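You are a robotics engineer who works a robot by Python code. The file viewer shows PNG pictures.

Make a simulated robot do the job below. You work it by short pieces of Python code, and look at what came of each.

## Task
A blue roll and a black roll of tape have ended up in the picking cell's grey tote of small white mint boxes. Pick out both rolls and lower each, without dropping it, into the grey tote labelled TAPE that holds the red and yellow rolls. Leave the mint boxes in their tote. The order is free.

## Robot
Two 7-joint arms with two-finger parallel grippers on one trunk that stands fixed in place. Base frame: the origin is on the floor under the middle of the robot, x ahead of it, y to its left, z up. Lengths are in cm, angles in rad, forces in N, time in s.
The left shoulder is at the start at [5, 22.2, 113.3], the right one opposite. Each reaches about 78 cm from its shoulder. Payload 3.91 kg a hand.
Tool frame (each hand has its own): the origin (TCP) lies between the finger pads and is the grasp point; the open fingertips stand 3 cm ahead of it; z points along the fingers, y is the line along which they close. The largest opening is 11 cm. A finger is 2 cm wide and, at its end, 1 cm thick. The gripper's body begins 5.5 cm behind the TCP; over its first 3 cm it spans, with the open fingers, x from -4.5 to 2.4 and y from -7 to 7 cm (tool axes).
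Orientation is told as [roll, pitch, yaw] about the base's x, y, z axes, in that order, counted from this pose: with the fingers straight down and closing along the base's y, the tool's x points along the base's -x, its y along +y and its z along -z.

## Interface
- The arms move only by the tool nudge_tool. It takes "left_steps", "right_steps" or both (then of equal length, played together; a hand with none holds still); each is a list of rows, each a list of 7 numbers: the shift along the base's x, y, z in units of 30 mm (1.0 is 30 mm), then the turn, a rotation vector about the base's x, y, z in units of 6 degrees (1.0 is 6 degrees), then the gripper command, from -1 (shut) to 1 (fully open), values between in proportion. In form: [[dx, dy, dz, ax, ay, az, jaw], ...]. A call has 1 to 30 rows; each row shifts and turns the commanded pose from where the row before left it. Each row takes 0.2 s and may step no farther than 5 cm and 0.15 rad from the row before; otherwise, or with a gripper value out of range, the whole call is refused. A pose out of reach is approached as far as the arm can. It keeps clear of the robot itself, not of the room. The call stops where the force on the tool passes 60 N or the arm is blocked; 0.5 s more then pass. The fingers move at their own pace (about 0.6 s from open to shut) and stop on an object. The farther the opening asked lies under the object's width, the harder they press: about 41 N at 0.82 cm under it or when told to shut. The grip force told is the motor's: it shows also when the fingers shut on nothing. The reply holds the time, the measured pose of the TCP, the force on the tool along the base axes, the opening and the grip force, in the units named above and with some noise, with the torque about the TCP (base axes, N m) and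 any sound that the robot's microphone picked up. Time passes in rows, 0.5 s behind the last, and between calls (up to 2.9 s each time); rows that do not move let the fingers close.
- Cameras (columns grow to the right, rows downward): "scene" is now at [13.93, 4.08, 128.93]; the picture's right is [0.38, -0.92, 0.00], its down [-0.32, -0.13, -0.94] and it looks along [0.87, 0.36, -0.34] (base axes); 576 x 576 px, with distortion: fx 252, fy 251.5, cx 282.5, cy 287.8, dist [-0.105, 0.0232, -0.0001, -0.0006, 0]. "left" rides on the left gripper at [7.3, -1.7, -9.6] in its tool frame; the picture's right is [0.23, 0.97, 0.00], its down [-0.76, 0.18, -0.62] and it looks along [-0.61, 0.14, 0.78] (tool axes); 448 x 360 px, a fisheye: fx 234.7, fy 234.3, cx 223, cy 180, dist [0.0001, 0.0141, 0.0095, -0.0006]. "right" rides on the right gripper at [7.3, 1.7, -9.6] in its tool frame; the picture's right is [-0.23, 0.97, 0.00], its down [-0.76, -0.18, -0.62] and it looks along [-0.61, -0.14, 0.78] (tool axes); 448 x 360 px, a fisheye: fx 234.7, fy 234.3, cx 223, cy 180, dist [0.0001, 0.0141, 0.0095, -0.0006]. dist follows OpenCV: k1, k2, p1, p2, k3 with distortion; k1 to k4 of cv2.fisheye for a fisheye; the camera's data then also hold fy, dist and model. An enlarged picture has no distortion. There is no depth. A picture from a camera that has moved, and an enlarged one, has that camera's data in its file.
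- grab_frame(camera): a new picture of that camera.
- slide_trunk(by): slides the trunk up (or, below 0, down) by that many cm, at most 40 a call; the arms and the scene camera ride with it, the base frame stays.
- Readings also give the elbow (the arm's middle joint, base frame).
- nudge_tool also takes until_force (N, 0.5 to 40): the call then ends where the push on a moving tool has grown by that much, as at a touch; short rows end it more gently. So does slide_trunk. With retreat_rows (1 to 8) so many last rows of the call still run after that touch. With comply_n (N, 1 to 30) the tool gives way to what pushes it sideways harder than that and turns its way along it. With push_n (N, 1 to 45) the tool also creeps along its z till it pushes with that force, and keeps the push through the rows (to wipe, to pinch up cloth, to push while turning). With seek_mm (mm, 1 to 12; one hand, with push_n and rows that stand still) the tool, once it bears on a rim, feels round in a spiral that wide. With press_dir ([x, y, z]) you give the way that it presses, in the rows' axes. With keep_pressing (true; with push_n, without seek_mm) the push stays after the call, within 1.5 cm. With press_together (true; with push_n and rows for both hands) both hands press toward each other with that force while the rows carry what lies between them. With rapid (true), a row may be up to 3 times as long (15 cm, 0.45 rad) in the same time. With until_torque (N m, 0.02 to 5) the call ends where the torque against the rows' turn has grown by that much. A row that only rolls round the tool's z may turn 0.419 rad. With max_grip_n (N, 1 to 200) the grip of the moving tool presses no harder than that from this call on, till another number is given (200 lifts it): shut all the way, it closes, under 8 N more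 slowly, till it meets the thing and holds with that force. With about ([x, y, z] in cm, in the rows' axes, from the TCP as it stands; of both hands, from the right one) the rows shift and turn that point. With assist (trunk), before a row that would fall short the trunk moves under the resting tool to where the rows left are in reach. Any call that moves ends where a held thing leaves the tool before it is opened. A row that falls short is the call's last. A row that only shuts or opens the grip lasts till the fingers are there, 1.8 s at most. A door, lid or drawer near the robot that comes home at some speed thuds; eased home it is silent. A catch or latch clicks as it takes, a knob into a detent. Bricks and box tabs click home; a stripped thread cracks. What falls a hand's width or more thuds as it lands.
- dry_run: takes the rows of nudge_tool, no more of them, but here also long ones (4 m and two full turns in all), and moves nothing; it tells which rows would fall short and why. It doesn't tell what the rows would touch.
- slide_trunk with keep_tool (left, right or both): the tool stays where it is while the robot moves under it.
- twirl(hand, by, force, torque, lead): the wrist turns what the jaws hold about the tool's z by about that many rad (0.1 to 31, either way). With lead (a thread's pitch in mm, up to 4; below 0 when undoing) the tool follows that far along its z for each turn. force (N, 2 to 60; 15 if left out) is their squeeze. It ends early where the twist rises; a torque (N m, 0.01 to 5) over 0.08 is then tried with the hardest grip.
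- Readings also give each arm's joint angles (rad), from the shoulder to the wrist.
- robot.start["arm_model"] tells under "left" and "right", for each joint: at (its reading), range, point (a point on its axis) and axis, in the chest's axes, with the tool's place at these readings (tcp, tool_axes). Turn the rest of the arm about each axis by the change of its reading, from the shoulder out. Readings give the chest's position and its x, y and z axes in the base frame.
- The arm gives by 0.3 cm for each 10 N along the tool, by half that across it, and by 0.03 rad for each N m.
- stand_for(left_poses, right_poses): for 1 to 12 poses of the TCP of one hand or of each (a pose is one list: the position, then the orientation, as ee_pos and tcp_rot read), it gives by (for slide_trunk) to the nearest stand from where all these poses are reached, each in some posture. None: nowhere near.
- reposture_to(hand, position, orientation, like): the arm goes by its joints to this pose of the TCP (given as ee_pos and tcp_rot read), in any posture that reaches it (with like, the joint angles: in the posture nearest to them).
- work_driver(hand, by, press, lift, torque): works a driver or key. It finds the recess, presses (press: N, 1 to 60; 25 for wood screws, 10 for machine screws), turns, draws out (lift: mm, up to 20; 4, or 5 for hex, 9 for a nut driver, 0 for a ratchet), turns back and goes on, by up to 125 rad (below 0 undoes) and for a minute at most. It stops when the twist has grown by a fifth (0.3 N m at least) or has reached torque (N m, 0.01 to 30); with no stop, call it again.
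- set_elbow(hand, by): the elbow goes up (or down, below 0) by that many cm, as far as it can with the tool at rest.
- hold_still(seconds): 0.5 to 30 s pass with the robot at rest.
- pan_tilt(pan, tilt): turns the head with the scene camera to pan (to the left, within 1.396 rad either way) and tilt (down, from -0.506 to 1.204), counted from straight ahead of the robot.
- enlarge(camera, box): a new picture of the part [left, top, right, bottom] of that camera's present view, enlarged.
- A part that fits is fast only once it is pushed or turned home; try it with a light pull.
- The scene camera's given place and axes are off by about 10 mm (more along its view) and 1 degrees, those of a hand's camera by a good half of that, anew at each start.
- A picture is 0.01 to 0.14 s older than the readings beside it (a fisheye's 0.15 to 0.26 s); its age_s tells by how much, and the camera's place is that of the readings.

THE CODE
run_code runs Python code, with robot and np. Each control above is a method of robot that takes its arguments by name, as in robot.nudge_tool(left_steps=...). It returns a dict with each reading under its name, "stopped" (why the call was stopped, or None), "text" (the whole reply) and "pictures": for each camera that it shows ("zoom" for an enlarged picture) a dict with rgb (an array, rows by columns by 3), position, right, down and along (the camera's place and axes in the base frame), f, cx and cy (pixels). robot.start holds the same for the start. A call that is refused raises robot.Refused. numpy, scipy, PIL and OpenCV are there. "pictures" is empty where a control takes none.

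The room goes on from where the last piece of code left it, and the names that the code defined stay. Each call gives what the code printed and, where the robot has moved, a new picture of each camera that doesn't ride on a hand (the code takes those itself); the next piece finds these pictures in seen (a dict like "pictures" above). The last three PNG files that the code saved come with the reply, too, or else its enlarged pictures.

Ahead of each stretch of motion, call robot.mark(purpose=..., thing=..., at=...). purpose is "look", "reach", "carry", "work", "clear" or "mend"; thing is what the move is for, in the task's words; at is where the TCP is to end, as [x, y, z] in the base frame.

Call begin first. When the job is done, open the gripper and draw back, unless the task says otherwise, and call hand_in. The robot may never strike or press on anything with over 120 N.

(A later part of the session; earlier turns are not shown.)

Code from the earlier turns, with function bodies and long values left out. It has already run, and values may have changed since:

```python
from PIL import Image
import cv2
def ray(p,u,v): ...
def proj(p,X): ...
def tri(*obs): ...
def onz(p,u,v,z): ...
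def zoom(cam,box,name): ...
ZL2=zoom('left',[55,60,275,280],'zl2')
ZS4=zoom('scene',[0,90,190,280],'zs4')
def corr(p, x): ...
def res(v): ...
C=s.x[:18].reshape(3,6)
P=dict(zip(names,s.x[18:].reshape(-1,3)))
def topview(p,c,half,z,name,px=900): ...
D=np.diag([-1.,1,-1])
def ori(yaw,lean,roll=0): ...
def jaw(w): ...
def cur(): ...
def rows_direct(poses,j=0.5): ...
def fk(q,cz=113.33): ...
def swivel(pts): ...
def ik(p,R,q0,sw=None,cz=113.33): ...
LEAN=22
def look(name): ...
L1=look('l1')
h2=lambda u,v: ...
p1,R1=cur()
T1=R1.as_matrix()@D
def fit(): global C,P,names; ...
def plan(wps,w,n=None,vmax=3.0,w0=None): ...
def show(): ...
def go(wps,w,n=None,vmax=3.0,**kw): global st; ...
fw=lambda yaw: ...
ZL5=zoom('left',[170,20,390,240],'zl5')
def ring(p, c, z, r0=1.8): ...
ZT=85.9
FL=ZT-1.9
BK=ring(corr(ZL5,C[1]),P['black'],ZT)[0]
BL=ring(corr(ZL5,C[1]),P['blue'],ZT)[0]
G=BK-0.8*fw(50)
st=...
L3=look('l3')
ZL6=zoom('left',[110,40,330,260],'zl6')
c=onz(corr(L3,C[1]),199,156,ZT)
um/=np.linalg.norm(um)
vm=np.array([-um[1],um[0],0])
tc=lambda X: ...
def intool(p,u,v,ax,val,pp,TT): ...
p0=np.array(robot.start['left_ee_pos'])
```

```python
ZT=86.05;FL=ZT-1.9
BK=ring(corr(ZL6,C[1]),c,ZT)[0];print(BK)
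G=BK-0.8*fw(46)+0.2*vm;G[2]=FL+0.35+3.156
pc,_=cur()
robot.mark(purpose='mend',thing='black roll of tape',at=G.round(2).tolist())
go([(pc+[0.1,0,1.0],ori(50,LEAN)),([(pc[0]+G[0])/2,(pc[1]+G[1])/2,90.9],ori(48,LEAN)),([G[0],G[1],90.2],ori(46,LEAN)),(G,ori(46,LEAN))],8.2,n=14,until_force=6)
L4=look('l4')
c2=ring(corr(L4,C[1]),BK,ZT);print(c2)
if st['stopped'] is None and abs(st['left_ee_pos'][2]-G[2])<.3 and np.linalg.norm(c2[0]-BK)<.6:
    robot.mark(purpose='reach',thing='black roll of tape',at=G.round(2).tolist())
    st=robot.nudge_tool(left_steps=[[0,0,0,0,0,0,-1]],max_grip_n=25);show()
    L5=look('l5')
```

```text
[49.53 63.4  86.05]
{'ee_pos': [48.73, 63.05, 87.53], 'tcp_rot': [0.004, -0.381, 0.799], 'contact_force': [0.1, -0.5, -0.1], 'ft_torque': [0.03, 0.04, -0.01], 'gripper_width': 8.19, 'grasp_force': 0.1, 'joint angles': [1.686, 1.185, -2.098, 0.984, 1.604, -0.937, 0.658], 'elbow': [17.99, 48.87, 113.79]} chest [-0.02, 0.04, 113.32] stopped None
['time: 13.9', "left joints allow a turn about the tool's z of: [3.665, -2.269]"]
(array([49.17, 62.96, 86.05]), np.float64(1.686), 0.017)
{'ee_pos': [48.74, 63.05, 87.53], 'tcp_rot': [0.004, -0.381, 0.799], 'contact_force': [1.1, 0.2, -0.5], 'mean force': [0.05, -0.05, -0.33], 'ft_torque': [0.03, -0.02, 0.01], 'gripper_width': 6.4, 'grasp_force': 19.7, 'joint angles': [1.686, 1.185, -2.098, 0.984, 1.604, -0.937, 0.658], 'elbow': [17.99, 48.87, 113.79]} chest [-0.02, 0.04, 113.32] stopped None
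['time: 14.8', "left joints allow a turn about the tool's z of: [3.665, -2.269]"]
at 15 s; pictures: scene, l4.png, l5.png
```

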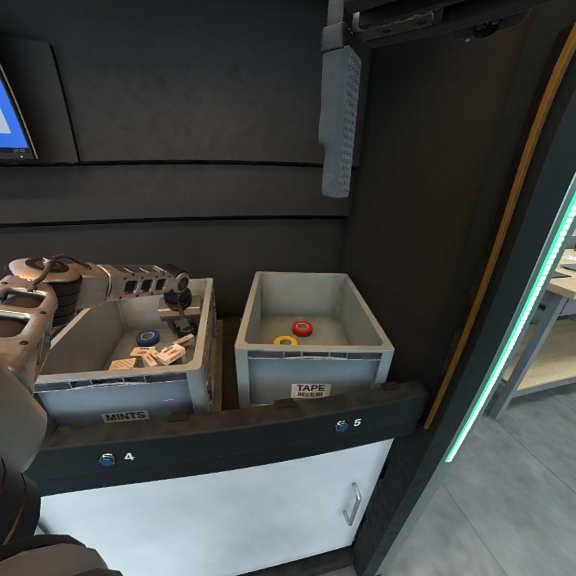

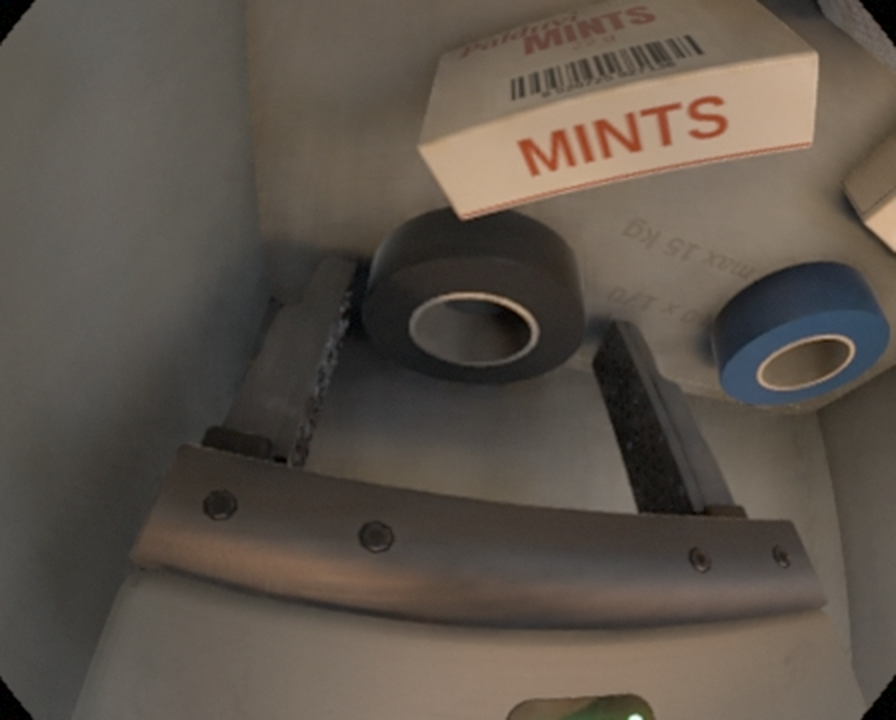

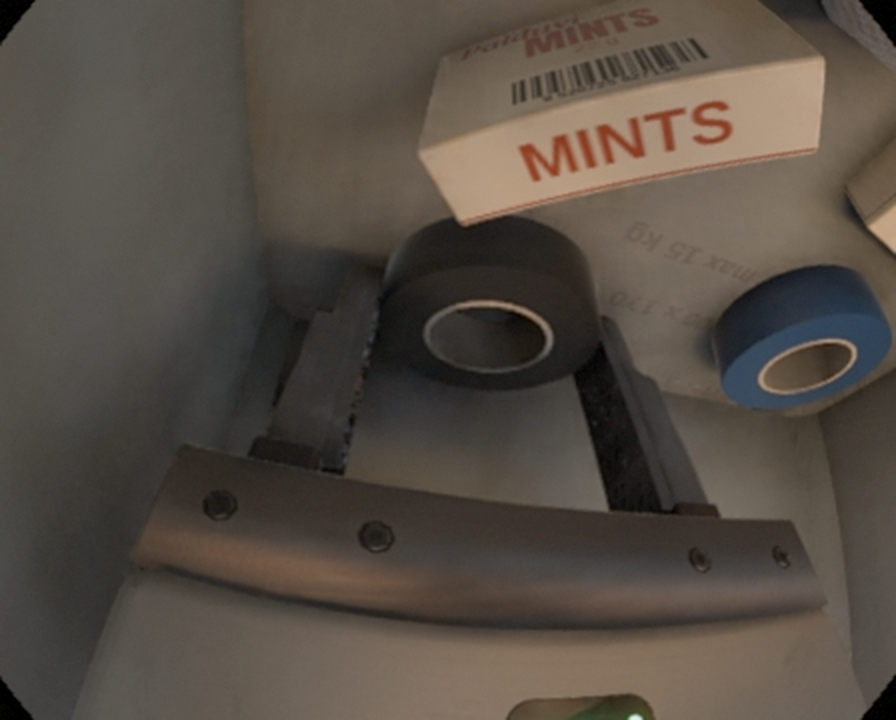

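```python
ut=(P['tfl']-P['tnl']);ut[2]=0;ut/=np.linalg.norm(ut);vt=np.array([ut[1],-ut[0],0])
tt=lambda u,v:P['tnl']+u*ut+v*vt
im,f=topview(corr(ZL2,C[1]),[62,31],25,86.1,'t2')
cv2.polylines(im,[np.array([f(*tt(u,v)[:2]) for u,v in ((1.4,1.4),(38.2,1.4),(38.2,28),(1.4,28))])],True,(255,255,255),1)
for rad in (60,63,66): cv2.circle(im,f(5,22.2),int(rad*18),(0,200,255),1)
Image.fromarray(im).save('t2.png')
ZR4=zoom('right',[250,70,420,240],'zr4')
im,f=topview(corr(ZR4,C[2]),[62,31],25,86.1,'t4')
print(ring(corr(L5,C[1]),BK,ZT),ring(corr(L5,C[1]),BL,ZT))
qn=np.array(st['left_joint angles'])
for xy,yaw in (((67.3,29),15),((66,20.5),0),((67,42.7),20),((52.5,34),40),((57,17),0),((65.5,42),20)):
    g=np.r_[xy,87.5]-0.8*fw(yaw);q,e=ik(g,ori(yaw,LEAN),qn);print(xy,round((np.r_[xy,0]-P['tnl'])@ut,1),round((np.r_[xy,0]-P['tnl'])@vt,1),q.round(2),round(e,2))
```

```text
(array([49.  , 63.48, 86.05]), np.float64(1.736), 0.017) (array([39.62, 69.4 , 86.05]), np.float64(1.762), 0.009)
(67.3, 29) 22.2 19.0 [ 1.51  0.47 -1.8   0.8   1.47 -1.04  0.67] 0.0
(66, 20.5) 16.5 25.3 [ 1.49  0.44 -1.72  0.96  1.39 -1.05  0.61] 0.0
(67, 42.7) 29.5 7.4 [ 1.48  0.53 -1.81  0.45  1.68 -1.    0.3 ] 0.0
(52.5, 34) 12.7 6.6 [ 1.66  0.93 -1.96  1.65  1.19 -1.21  1.54] 0.0
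(57, 17) 7.0 23.3 [ 1.52  0.62 -1.77  1.52  1.21 -1.12  1.02] 0.0
(65.5, 42) 27.9 7.2 [ 1.51  0.64 -1.84  0.7   1.6  -0.99  0.46] 0.0
at 15 s; pictures: t2.png, zr4.png, t4.png
```

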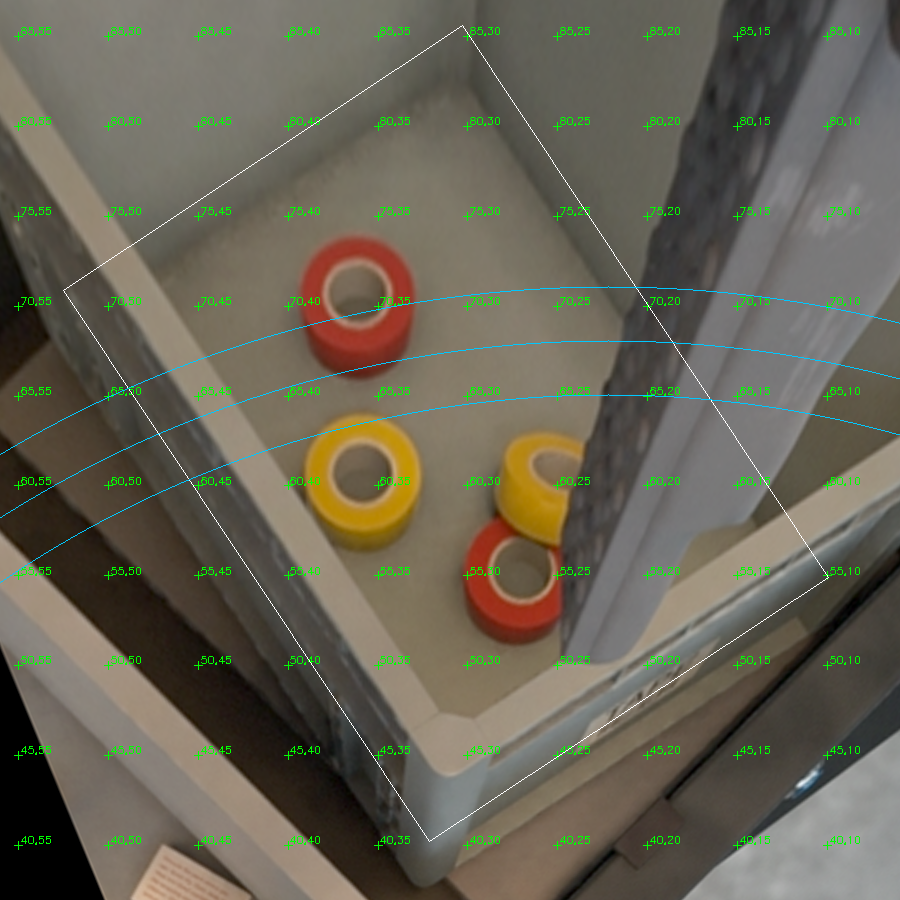

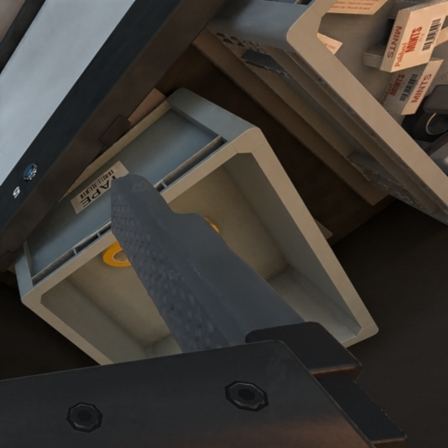

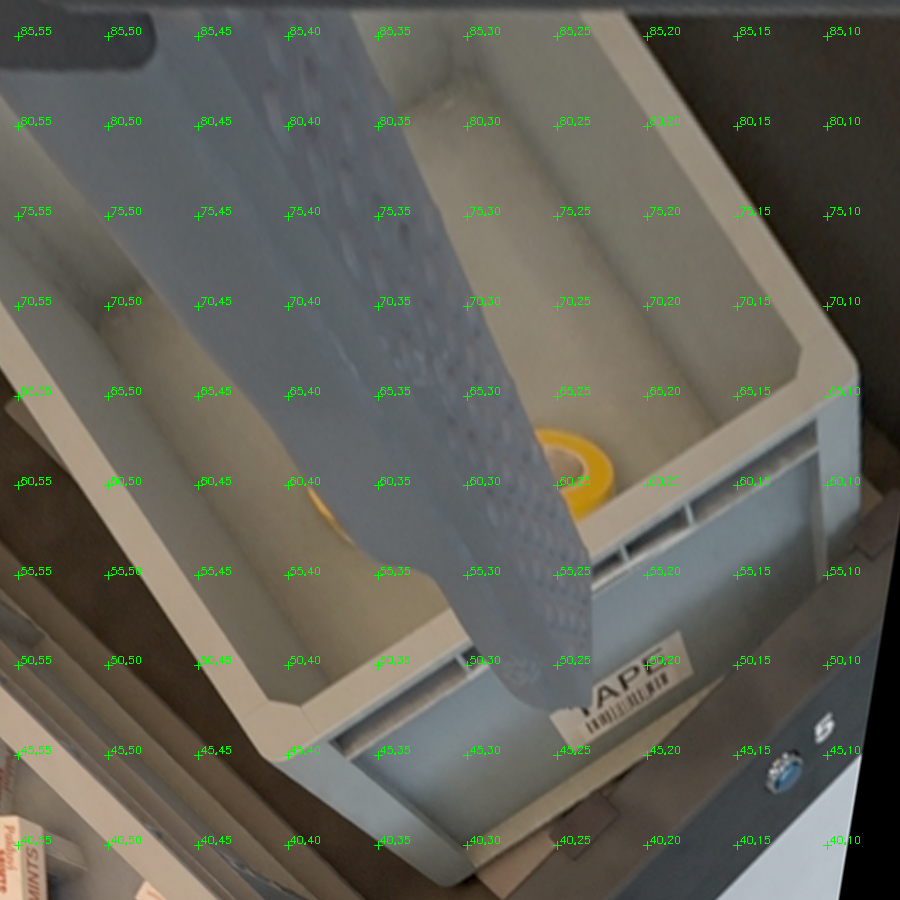

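```python
A=np.array([68.2,27.8,87.5]);YA=18;GA=A-0.7*fw(YA)
Cc=np.array([51.1,33.6,87.5]);GC=Cc-0.7*fw(95)
print(ik(GC,ori(95,LEAN),qn),ik(GC+[0,0,19],ori(95,LEAN),qn))
seq=[([46.5,62.5,106],ori(46,LEAN)),([64,29,107],ori(YA,LEAN)),(GA,ori(YA,LEAN)),([64,29,106],ori(YA,LEAN)),([38,66,106],ori(48,LEAN)),([39,69,87.5],ori(48,LEAN)),([38,66,106],ori(48,LEAN)),(GC+[1,-1,19],ori(95,LEAN)),(GC,ori(95,LEAN))]
print(robot.dry_run(left_steps=rows_direct(seq,-1))['text'])
wps=[([47.2,62.6,98],ori(46,LEAN)),([47.2,60.5,105.5],ori(45,LEAN)),([54,46,108.5],ori(33,LEAN)),([62,32,106.5],ori(YA+2,LEAN)),([64.5,28.3,101],ori(YA,LEAN))]
rows=plan(wps,0,vmax=2.8);print(len(rows),robot.dry_run(left_steps=rows)['text'])
```

```text
(array([ 1.74688406,  0.67580978, -2.14598791,  1.38463706,  1.51709123, -1.41038837,  2.36062734]), np.float64(1.343221651273308e-05)) (array([ 1.9354448 ,  0.72778752, -1.79510198,  1.35460868,  1.52144676, -1.88908838,  2.20270038]), np.float64(4.968704551325337e-05))
every row is in reach
24 every row is in reach
at 15 s; pictures: scene
```

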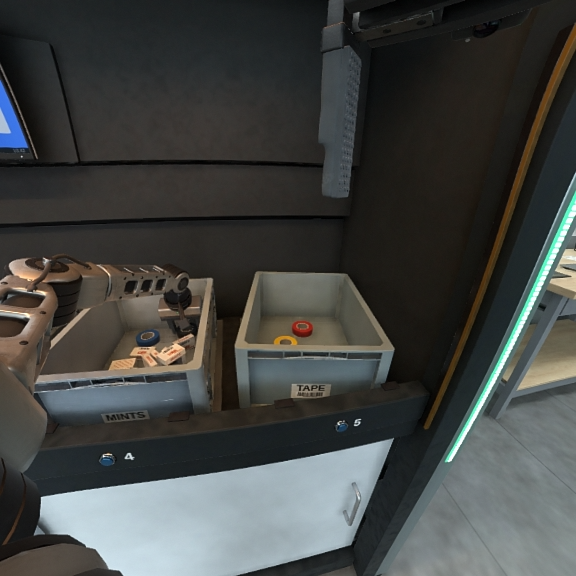

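```python
robot.mark(purpose='carry',thing='black roll of tape',at=GA.round(2).tolist())
st=robot.nudge_tool(left_steps=rows);show()
L6=look('l6')
print({n:proj(corr(L6,C[1]),P[n])[0].round(1)*2 for n in ('red','yellow')})
im,f=topview(corr(L6,C[1]),[66,30],16,86.0,'t2')
cv2.circle(im,f(*A[:2]),int(3.2*900/32),(255,255,255),1);Image.fromarray(im).save('t2.png')
```

```text
{'ee_pos': [64.5, 28.23, 101.13], 'tcp_rot': [-0.001, -0.389, 0.317], 'contact_force': [-0.5, 0.1, 0.0], 'ft_torque': [-0.02, 0.01, 0.0], 'gripper_width': 6.39, 'grasp_force': 24.6, 'joint angles': [1.843, 0.546, -1.93, 1.018, 1.611, -1.23, 0.789], 'elbow': [30.61, 36.36, 119.82]} chest [-0.02, 0.04, 113.34] stopped None
['time: 20.1', "left joints allow a turn about the tool's z of: [3.665, -2.094]"]
{'red': array([552.6, 234.8]), 'yellow': array([671.6, 127.2])}
at 20 s; pictures: scene, l6.png, t2.png
```

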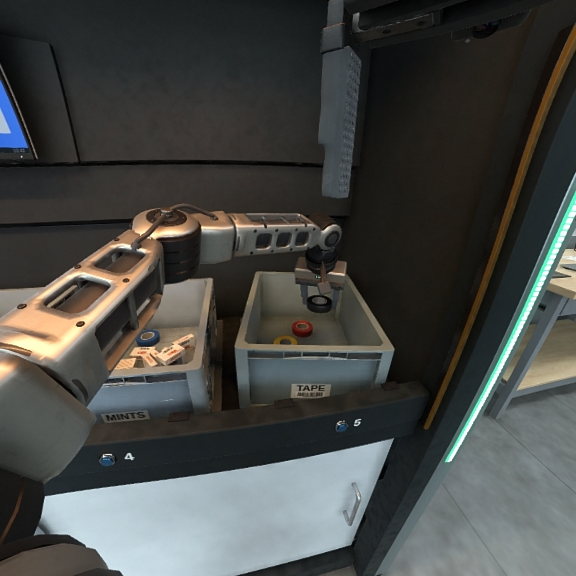

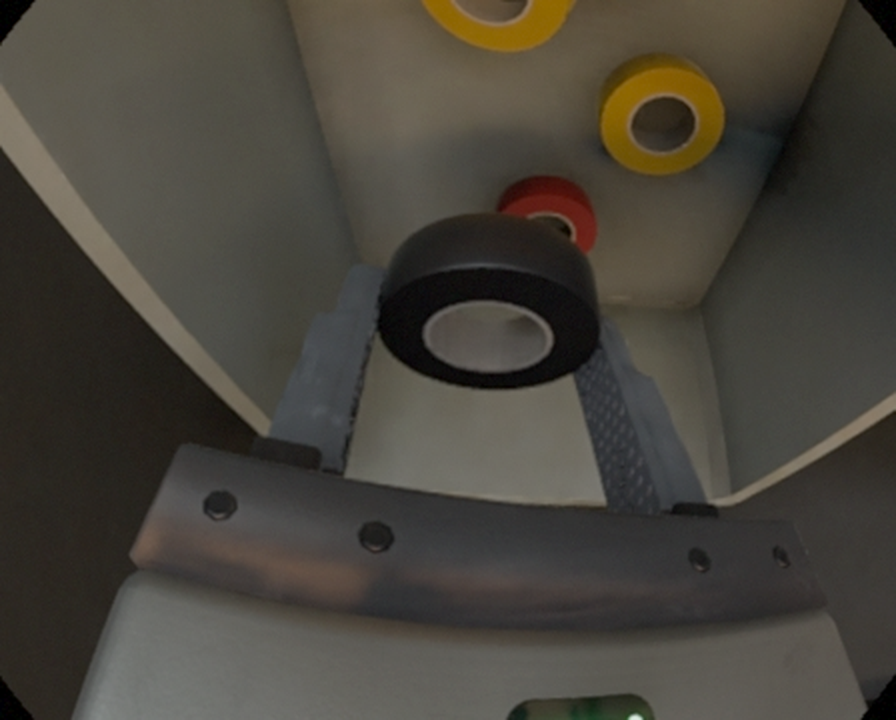

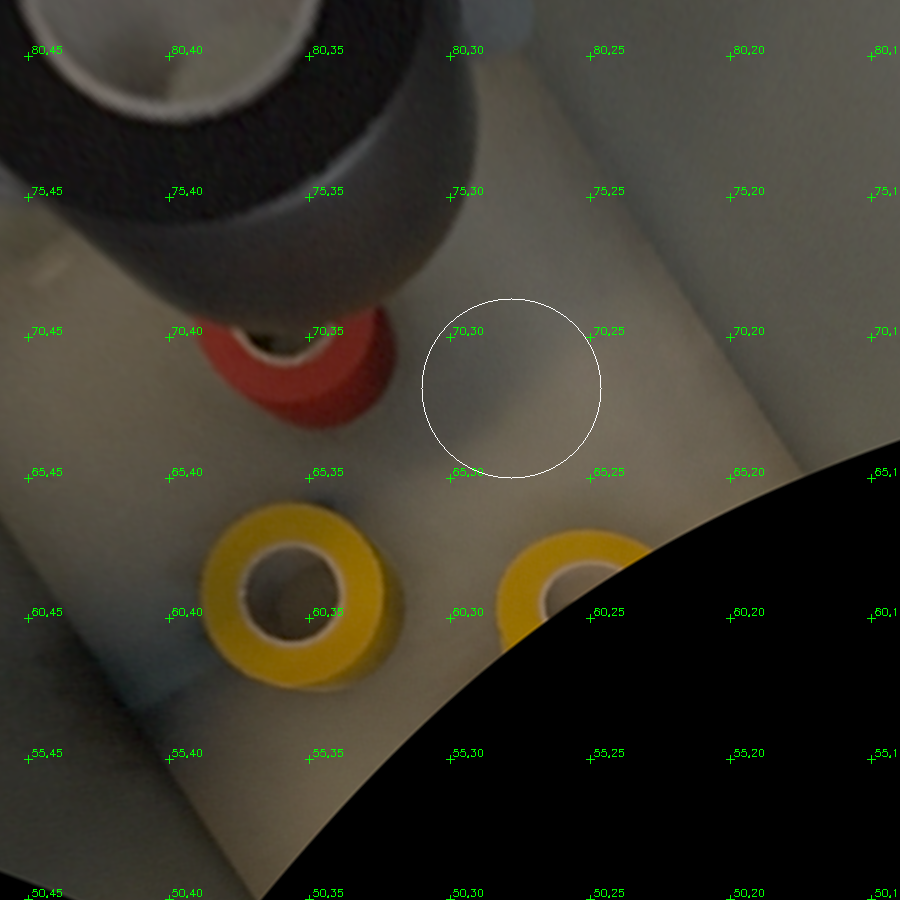

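```python
go([([GA[0]-0.3,GA[1],93],ori(YA,LEAN)),([GA[0],GA[1],89.2],ori(YA,LEAN))],0,vmax=2.4)
st=robot.nudge_tool(left_steps=[[0,0,-0.1,0,0,0,-1]]*10,until_force=3);show()
L7=look('l7')
```

```text
{'ee_pos': [67.73, 27.67, 89.04], 'tcp_rot': [0.005, -0.384, 0.313], 'contact_force': [-1.0, -0.4, -0.1], 'ft_torque': [-0.01, -0.01, 0.01], 'gripper_width': 6.39, 'grasp_force': 23.9, 'joint angles': [1.571, 0.38, -1.93, 0.702, 1.595, -1.038, 0.7], 'elbow': [33.13, 31.29, 112.88]} chest [-0.03, -0.02, 113.51] stopped None
['time: 22.1', "left joints allow a turn about the tool's z of: [3.665, -2.269]"]
{'ee_pos': [67.57, 27.48, 87.58], 'tcp_rot': [0.004, -0.385, 0.312], 'contact_force': [-0.4, 0.7, 0.0], 'ft_torque': [-0.03, -0.01, 0.0], 'gripper_width': 6.39, 'grasp_force': 23.9, 'joint angles': [1.536, 0.367, -1.918, 0.674, 1.583, -1.018, 0.693], 'elbow': [33.5, 30.9, 111.75]} chest [-0.05, -0.03, 113.5] stopped stopped in row 7 (left hand): the force on the tool changed by as much as was asked; the commanded pose now lies on the row's line, as far along as the tool got
['time: 24.1', "left joints allow a turn about the tool's z of: [3.665, -2.269]", "stopped in row 7 (left hand): the force on the tool changed by as much as was asked; the commanded pose now lies on the row's line, as far along as the tool got"]
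at 24 s; pictures: scene, l7.png
```

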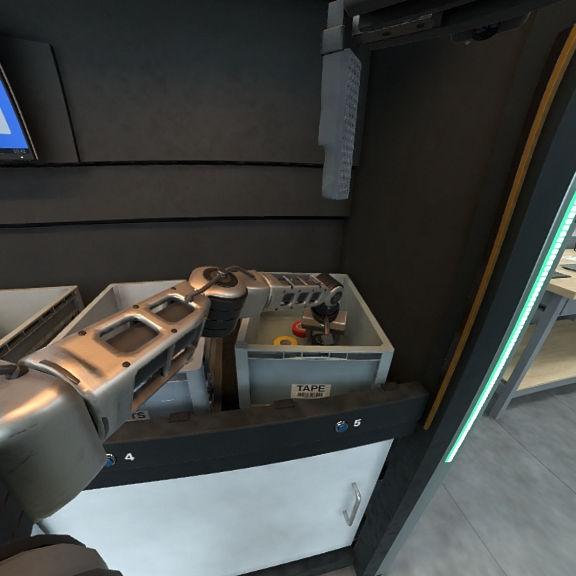

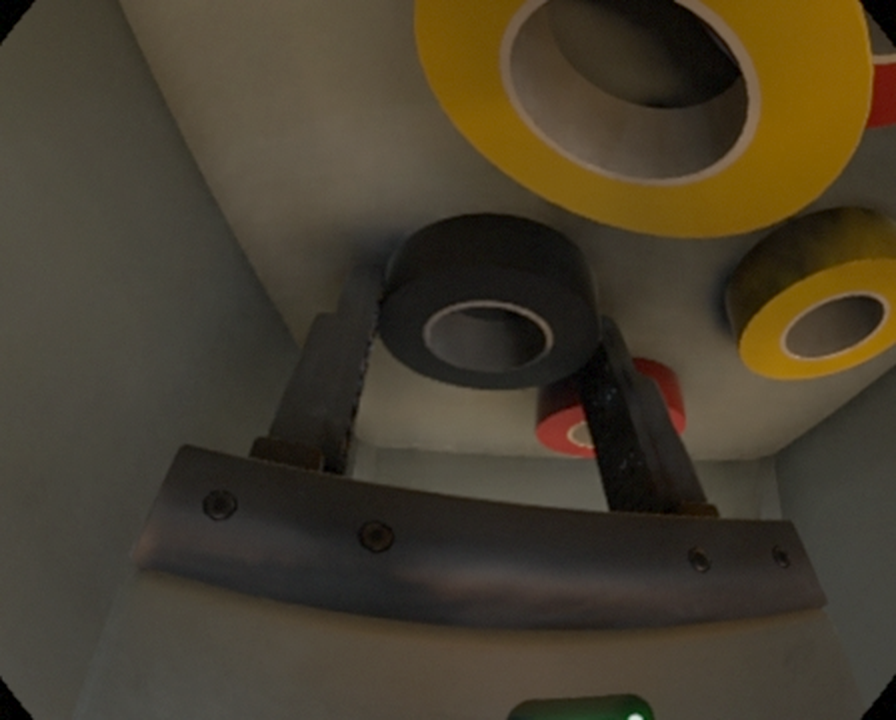

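```python
pc,_=cur()
up=[65.0,29.0,101.5]
robot.mark(purpose='clear',thing='black roll of tape',at=up)
rows=[[0,0,0,0,0,0,jaw(8.2)]]+plan([(pc+[-0.3,0,4],ori(YA,LEAN)),(up,ori(YA+2,LEAN))],8.2,n=7)
st=robot.nudge_tool(left_steps=rows);show()
L8=look('l8')
BL=np.array([39.55,69.6,ZT]);YB=48
G=BL-0.8*fw(YB);G[2]=87.6;pre=G+[0,0,4]-0.3*fw(YB)
wps=[([61.5,34,106.3],ori(25,LEAN)),([50,49,108],ori(38,LEAN)),([40.5,62.5,105],ori(YB-1,LEAN)),([38.4,67.6,98],ori(YB,LEAN)),(pre,ori(YB,LEAN))]
rows=plan(wps,8.2,vmax=3.0);d=robot.dry_run(left_steps=rows);print(len(rows),d['text'])
if d['text'].startswith('every') and st['stopped'] is None:
    robot.mark(purpose='reach',thing='blue roll of tape',at=G.round(2).tolist())
    st=robot.nudge_tool(left_steps=rows);show()
    L9=look('l9');print(ring(corr(L9,C[1]),BL,ZT))
```

```text
{'ee_pos': [64.75, 29.04, 101.47], 'tcp_rot': [-0.006, -0.383, 0.346], 'contact_force': [0.4, 0.8, 0.4], 'ft_torque': [0.0, 0.01, -0.02], 'gripper_width': 8.2, 'grasp_force': 0.0, 'joint angles': [1.829, 0.541, -1.899, 0.969, 1.599, -1.257, 0.777], 'elbow': [30.59, 35.68, 119.71]} chest [-0.03, -0.02, 113.5] stopped None
['time: 26.4', "left joints allow a turn about the tool's z of: [3.665, -2.094]"]
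23 every row is in reach
{'ee_pos': [39.15, 68.9, 91.49], 'tcp_rot': [0.004, -0.379, 0.843], 'contact_force': [0.9, 0.2, 0.2], 'ft_torque': [0.0, 0.0, 0.0], 'gripper_width': 8.2, 'grasp_force': 0.1, 'joint angles': [1.888, 1.515, -2.068, 1.175, 1.454, -1.084, 0.559], 'elbow': [8.4, 51.61, 113.89]} chest [-0.04, -0.02, 113.49] stopped None
['time: 31.5', "left joints allow a turn about the tool's z of: [3.491, -2.443]"]
(array([39.75, 69.45, 86.05]), np.float64(1.74), 0.013)
at 31 s; pictures: scene, l8.png, l9.png
```

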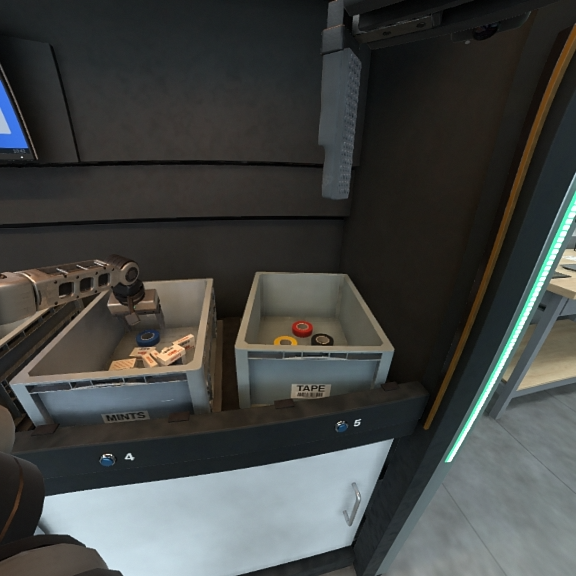

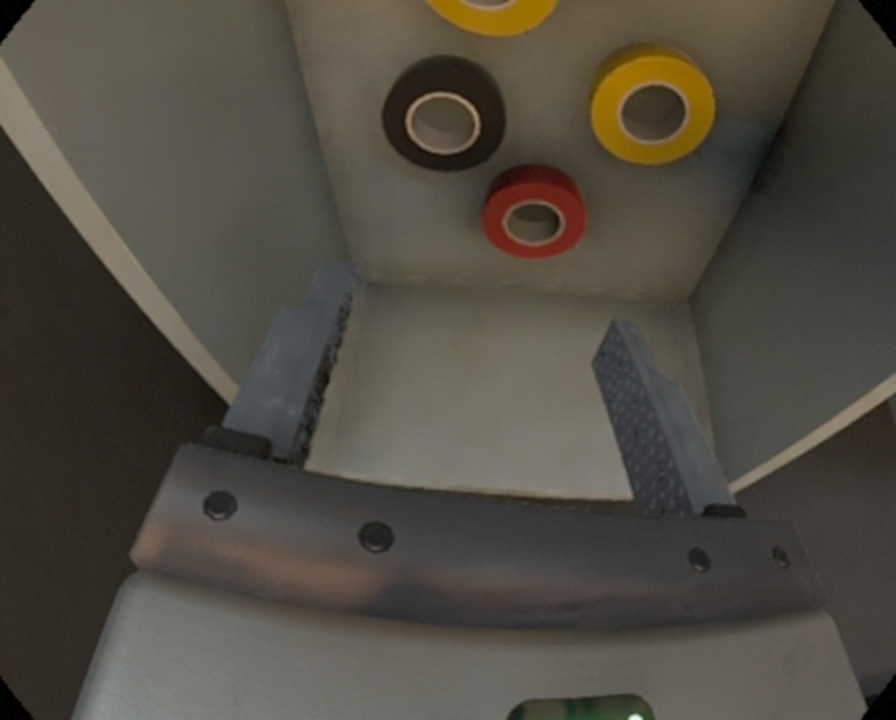

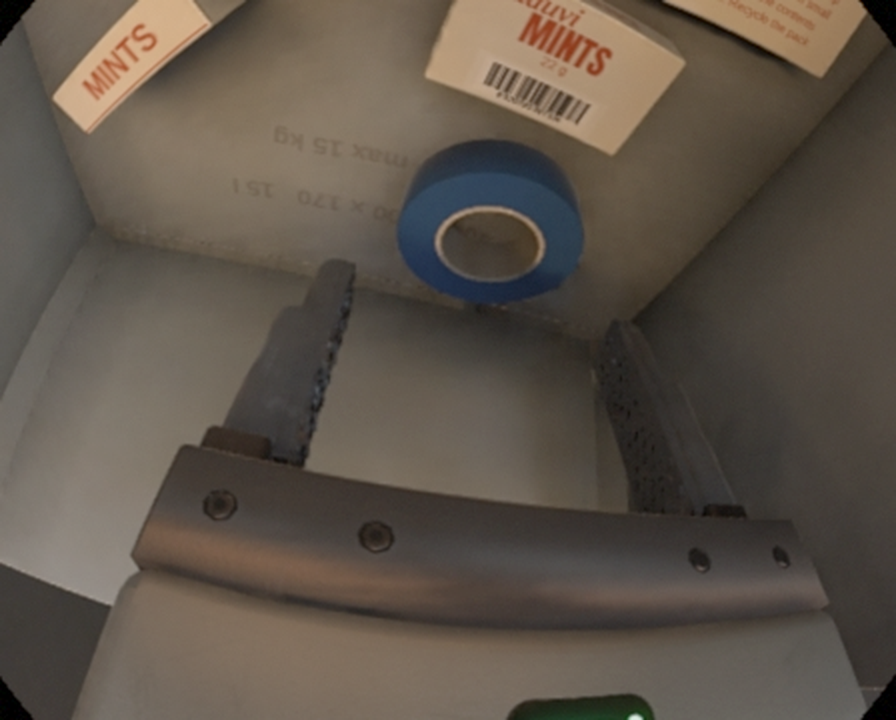

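```python
L9=look('l9');rb=ring(corr(L9,C[1]),BL,86.0);print(rb)
assert rb[2]<.05 and np.linalg.norm(rb[0][:2]-BL[:2])<.7
G=rb[0]-0.75*fw(YB);G[2]=87.6
robot.mark(purpose='reach',thing='blue roll of tape',at=G.round(2).tolist())
go([(G,ori(YB,LEAN))],8.2,n=6,until_force=6)
L10=look('l10');c2=ring(corr(L10,C[1]),rb[0],85.85);print(c2)
if st['stopped'] is None and abs(st['left_ee_pos'][2]-G[2])<.3 and np.linalg.norm(c2[0][:2]-rb[0][:2])<.6 and c2[2]<.05:
    st=robot.nudge_tool(left_steps=[[0,0,0,0,0,0,-1]],max_grip_n=25);show()
    L11=look('l11')
```

```text
(array([39.77, 69.5 , 86.  ]), np.float64(1.749), 0.012)
{'ee_pos': [39.24, 69.12, 87.68], 'tcp_rot': [0.005, -0.388, 0.839], 'contact_force': [0.4, -0.1, 0.2], 'ft_torque': [-0.02, 0.0, -0.03], 'gripper_width': 8.2, 'grasp_force': 0.0, 'joint angles': [1.782, 1.485, -2.112, 1.145, 1.511, -0.942, 0.569], 'elbow': [9.36, 51.74, 113.54]} chest [-0.04, -0.02, 113.49] stopped None
['time: 33.5', "left joints allow a turn about the tool's z of: [3.491, -2.443]"]
(array([39.7 , 69.36, 85.85]), np.float64(1.767), 0.009)
{'ee_pos': [39.26, 68.8, 87.76], 'tcp_rot': [0.006, -0.388, 0.837], 'contact_force': [-1.1, -0.5, 0.0], 'mean force': [-0.14, -0.07, 0.16], 'ft_torque': [0.02, -0.03, 0.01], 'gripper_width': 6.4, 'grasp_force': 22.0, 'joint angles': [1.78, 1.485, -2.11, 1.147, 1.51, -0.942, 0.571], 'elbow': [9.36, 51.74, 113.54]} chest [-0.04, -0.02, 113.49] stopped None
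['time: 34.6', "left joints allow a turn about the tool's z of: [3.491, -2.443]"]
at 35 s; pictures: scene, l9.png, l10.png, l11.png
```

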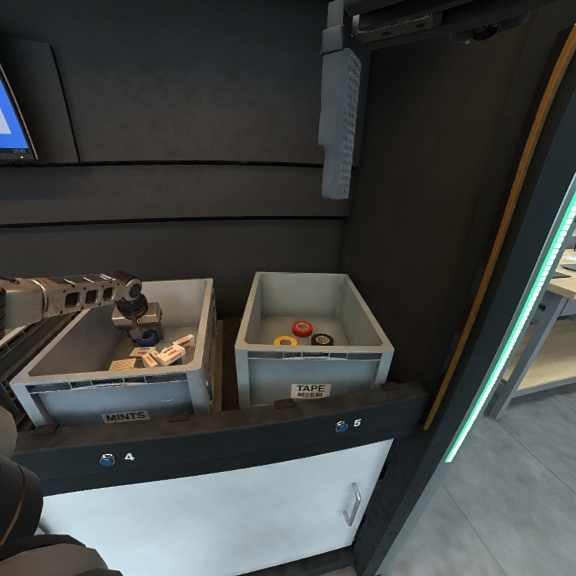

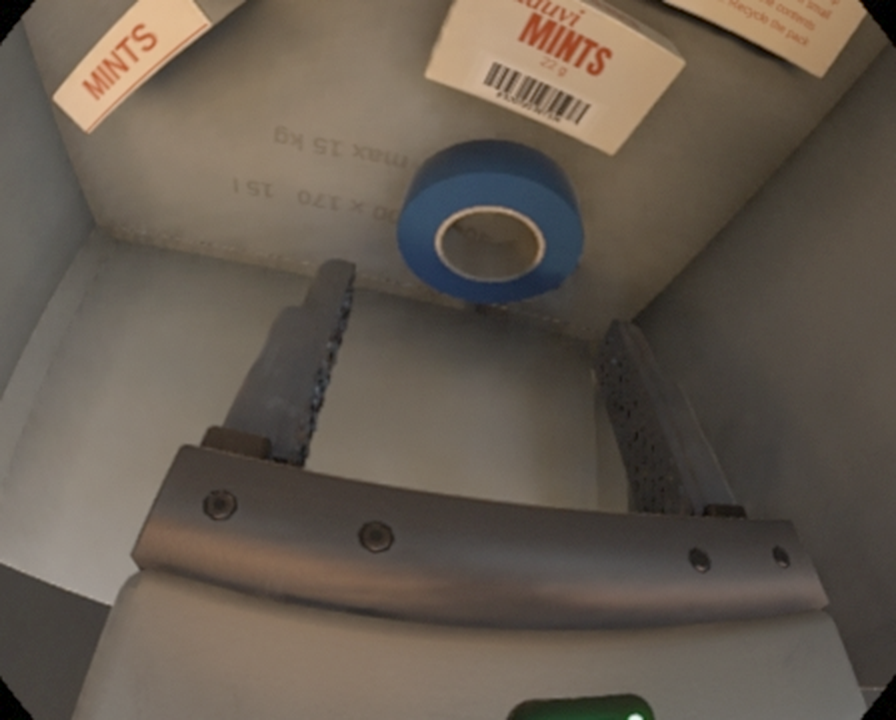

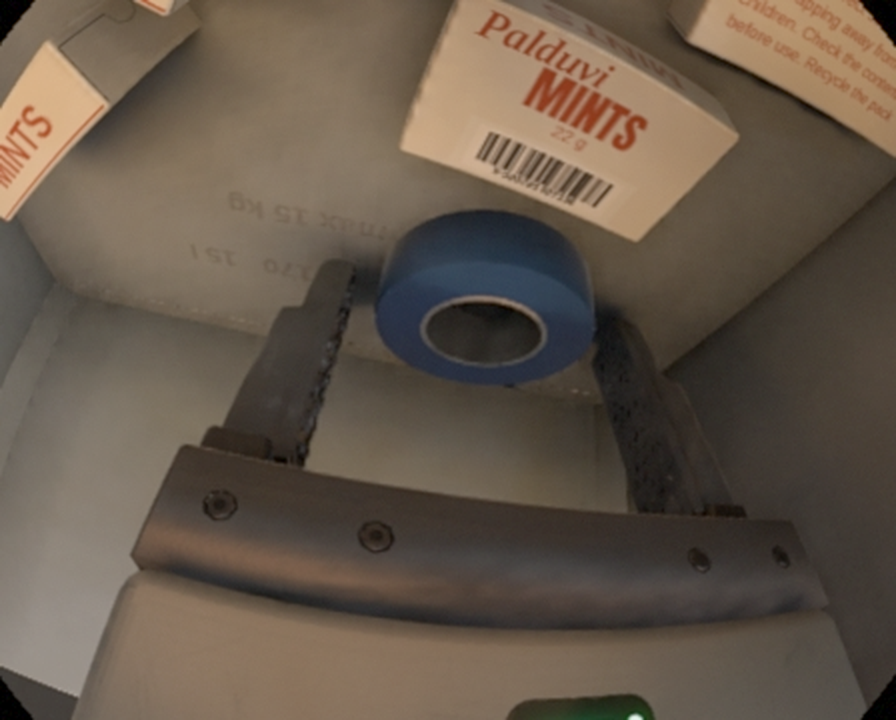

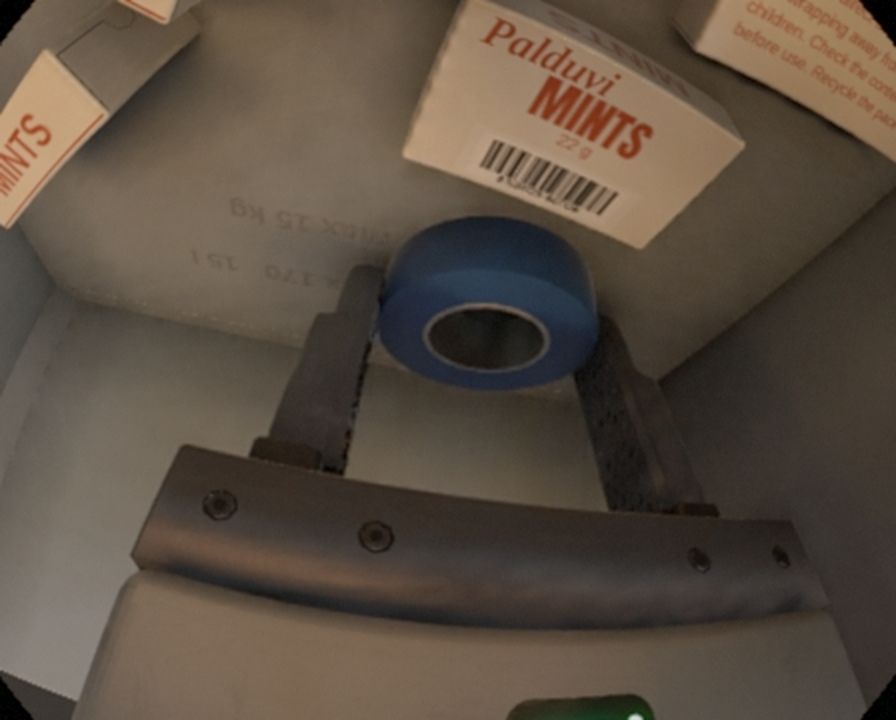

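```python
YC=97;GC=Cc-0.7*fw(YC);GC[2]=87.7
wps=[([39.0,67.8,97],ori(YB,LEAN)),([41,61,105],ori(55,LEAN)),([48,45,107.5],ori(75,LEAN)),([52.8,33,105.8],ori(93,LEAN)),([53,31.2,100.5],ori(YC,LEAN))]
rows=plan(wps,0,vmax=2.7);d=robot.dry_run(left_steps=rows);print(len(rows),d['text'])
if d['text'].startswith('every'):
    robot.mark(purpose='carry',thing='blue roll of tape',at=GC.round(2).tolist())
    st=robot.nudge_tool(left_steps=rows);show()
    L12=look('l12');L12=look('l12')
    im,f=topview(corr(L12,C[1]),[54,32],15,85.9,'t2')
    cv2.polylines(im,[np.array([f(*tt(u,v)[:2]) for u,v in ((1.4,1.4),(38.2,1.4),(38.2,28),(1.4,28))])],True,(255,255,255),1)
    cv2.circle(im,f(*Cc[:2]),int(3.2*30),(255,255,255),1);Image.fromarray(im).save('t2.png')
```

```text
24 every row is in reach
{'ee_pos': [52.95, 31.3, 100.39], 'tcp_rot': [-0.004, -0.383, 1.691], 'contact_force': [0.0, 0.5, -1.2], 'ft_torque': [-0.01, -0.01, 0.03], 'gripper_width': 6.4, 'grasp_force': 22.0, 'joint angles': [1.813, 0.67, -1.817, 1.309, 1.487, -1.78, 2.278], 'elbow': [28.93, 39.27, 118.93]} chest [-0.03, -0.02, 113.54] stopped None
['time: 39.9', "left joints allow a turn about the tool's z of: [5.236, -0.698]"]
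at 40 s; pictures: scene, l12.png, t2.png
```

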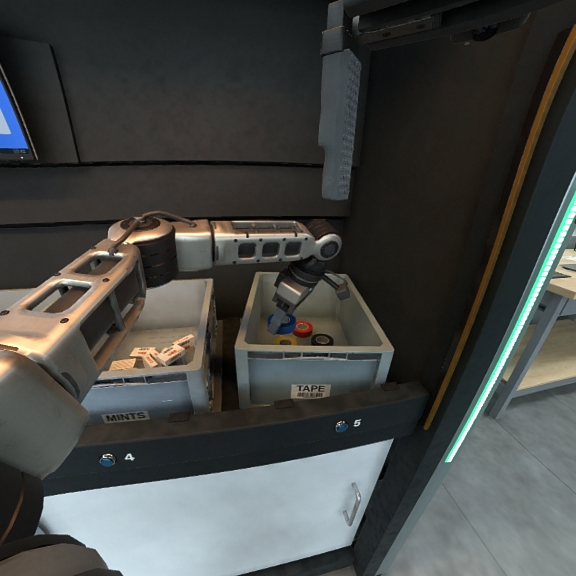

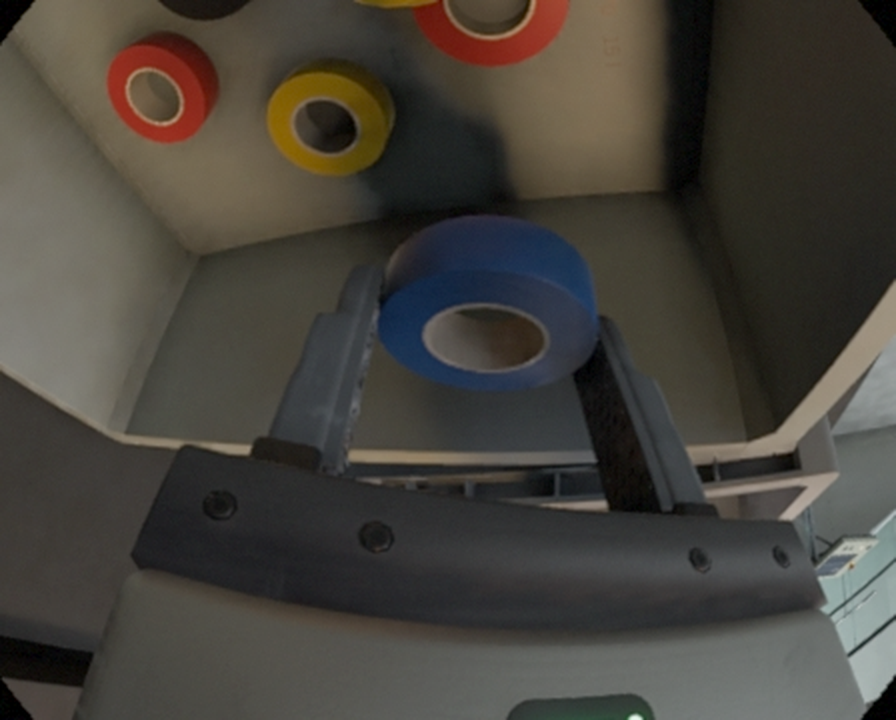

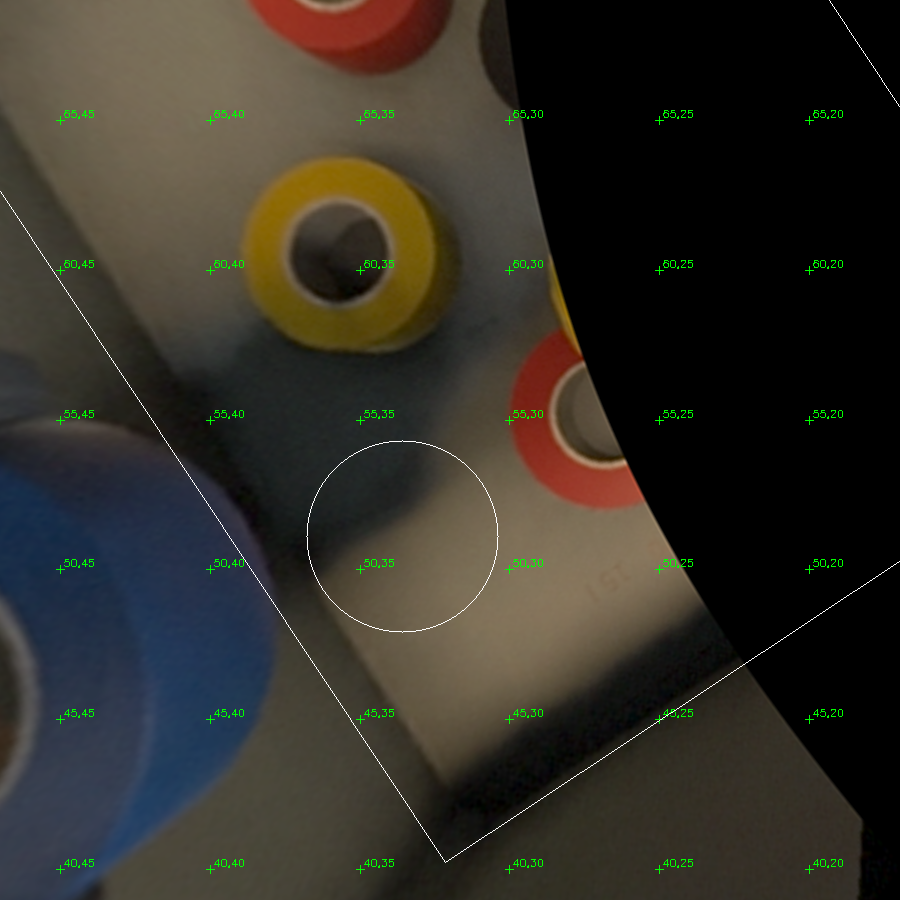

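```python
ttc=lambda X:(round(float((X-P['tnl'])@ut),2),round(float((X-P['tnl'])@vt),2))
wl=[ttc(onz(corr(L12,C[1]),*h2(u,v),84.0)) for u,v in ((540,197),(660,191),(300,233),(707,100))];print('floor edge',wl)
print('rim',[ttc(onz(corr(L12,C[1]),*h2(u,v),99.6)) for u,v in ((450,450),(740,443),(880,297))])
Cc=np.array([51.5,33.7,87.7]);GC=Cc-0.7*fw(YC)
TC=ori(YC,LEAN).as_matrix()@D
cs=[ttc(GC+TC@np.array(x)) for x in ((-4.5,5.4,-5.5),(-4.5,5.4,-10),(2.4,5.4,-10),(-1,5.1,3),(-1,5.6,0),(11,-1,-12))];print(cs)
assert min(c[1] for c in cs)>max(wl[0][1],wl[1][1])+.6 and min(c[0] for c in cs)>wl[3][0]+.8
go([([GC[0]+0.3,GC[1]-0.3,93],ori(YC,LEAN)),([GC[0],GC[1],89.4],ori(YC,LEAN))],0,vmax=2.2)
if st['stopped'] is None and np.linalg.norm(st['left_contact_force'])<3:
    st=robot.nudge_tool(left_steps=[[0,0,-0.1,0,0,0,-1]]*10,until_force=3);show()
L13=look('l13')
```

```text
floor edge [(10.53, 1.33), (3.22, 1.18), (26.97, 1.28), (0.96, 7.35)]
rim [(14.61, 1.5), (2.2, 0.99), (1.05, 10.86)]
[(7.46, 2.66), (6.7, 4.17), (3.85, 9.89), (7.7, 2.85), (6.75, 3.63), (5.67, 20.56)]
{'ee_pos': [51.64, 33.02, 89.6], 'tcp_rot': [-0.004, -0.383, 1.691], 'contact_force': [0.6, -0.5, -0.3], 'ft_torque': [0.01, 0.0, -0.01], 'gripper_width': 6.4, 'grasp_force': 22.4, 'joint angles': [1.653, 0.721, -1.913, 1.365, 1.41, -1.564, 2.346], 'elbow': [28.77, 40.51, 114.66]} chest [0.01, 0.02, 113.18] stopped None
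['time: 42.2', "left joints allow a turn about the tool's z of: [5.236, -0.698]"]
{'ee_pos': [51.43, 33.01, 87.67], 'tcp_rot': [-0.006, -0.383, 1.691], 'contact_force': [0.8, 0.3, -0.2], 'ft_torque': [0.0, 0.03, 0.01], 'gripper_width': 6.4, 'grasp_force': 22.2, 'joint angles': [1.613, 0.717, -1.913, 1.36, 1.389, -1.534, 2.36], 'elbow': [29.07, 40.7, 113.58]} chest [-0.0, 0.02, 113.18] stopped stopped in row 8 (left hand): the force on the tool changed by as much as was asked; the commanded pose now lies on the row's line, as far along as the tool got
['time: 44.4', "left joints allow a turn about the tool's z of: [5.236, -0.698]", "stopped in row 8 (left hand): the force on the tool changed by as much as was asked; the commanded pose now lies on the row's line, as far along as the tool got"]
at 44 s; pictures: scene, l13.png
```

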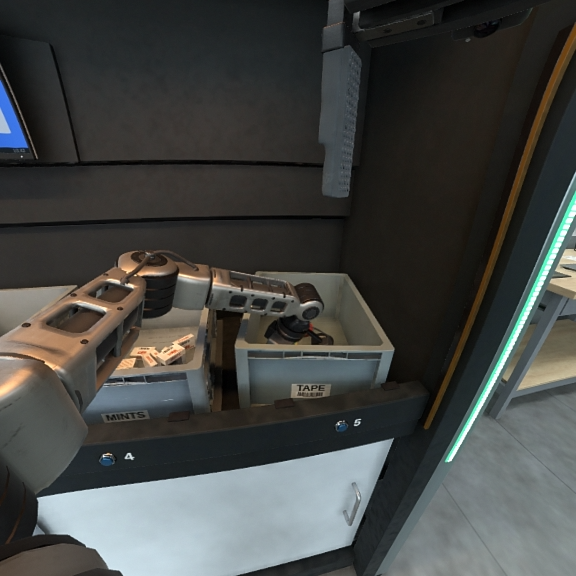

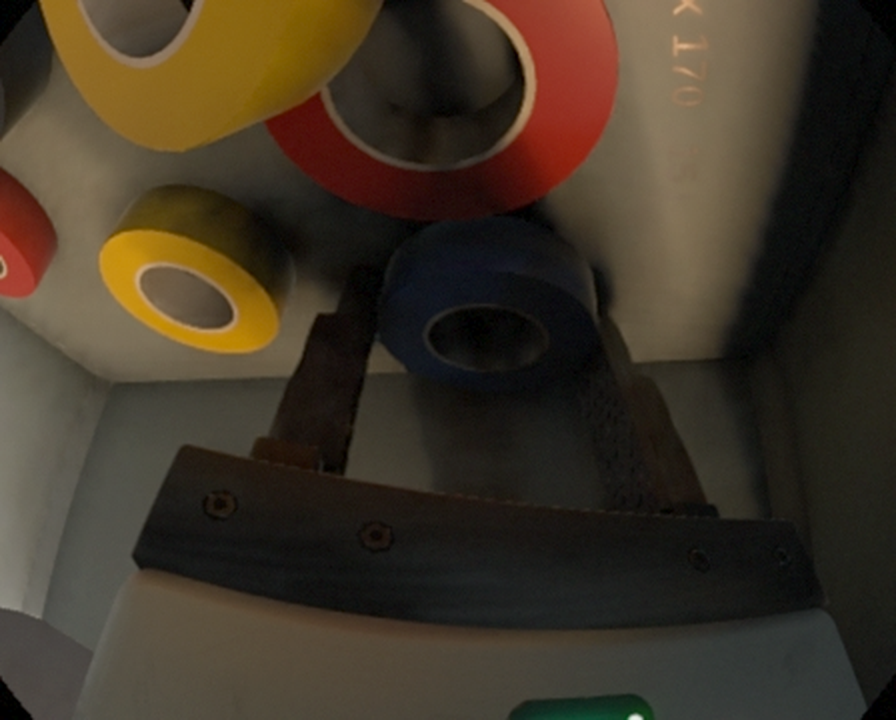

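```python
pc,_=cur();end=[46,30,115]
rows=plan([(pc+[0.1,-0.3,4],ori(YC,LEAN)),([52.3,31.5,103.5],ori(92,LEAN-2)),(end,ori(65,8))],7.8,n=16)
zz=pc[2]
for r_ in rows:
    zz+=r_[2]*3
    if zz>106: r_[6]=1.0
rows=[[0,0,0,0,0,0,jaw(7.8)]]+rows
print(max(np.linalg.norm(r_[3:6])*np.radians(6) for r_ in rows))
d=robot.dry_run(left_steps=rows);print(d['text'])
if d['text'].startswith('every'):
    robot.mark(purpose='clear',thing='blue roll of tape',at=end)
    st=robot.nudge_tool(left_steps=rows);show()
    L14=look('l14')
    ZS7=zoom('scene',[95,290,215,410],'zs7')
```

```text
0.09862819405653979
every row is in reach
{'ee_pos': [46.13, 29.94, 115.0], 'tcp_rot': [0.003, -0.141, 1.134], 'contact_force': [0.5, 0.5, -0.3], 'ft_torque': [0.01, 0.01, -0.01], 'gripper_width': 11.0, 'grasp_force': 0.0, 'joint angles': [2.185, 0.848, -1.782, 1.511, 1.817, -1.883, 1.766], 'elbow': [22.6, 43.46, 125.06]} chest [0.01, 0.03, 113.15] stopped None
['time: 48.5', "left joints allow a turn about the tool's z of: [4.712, -1.222]"]
at 48 s; pictures: scene, l14.png, zs7.png
```

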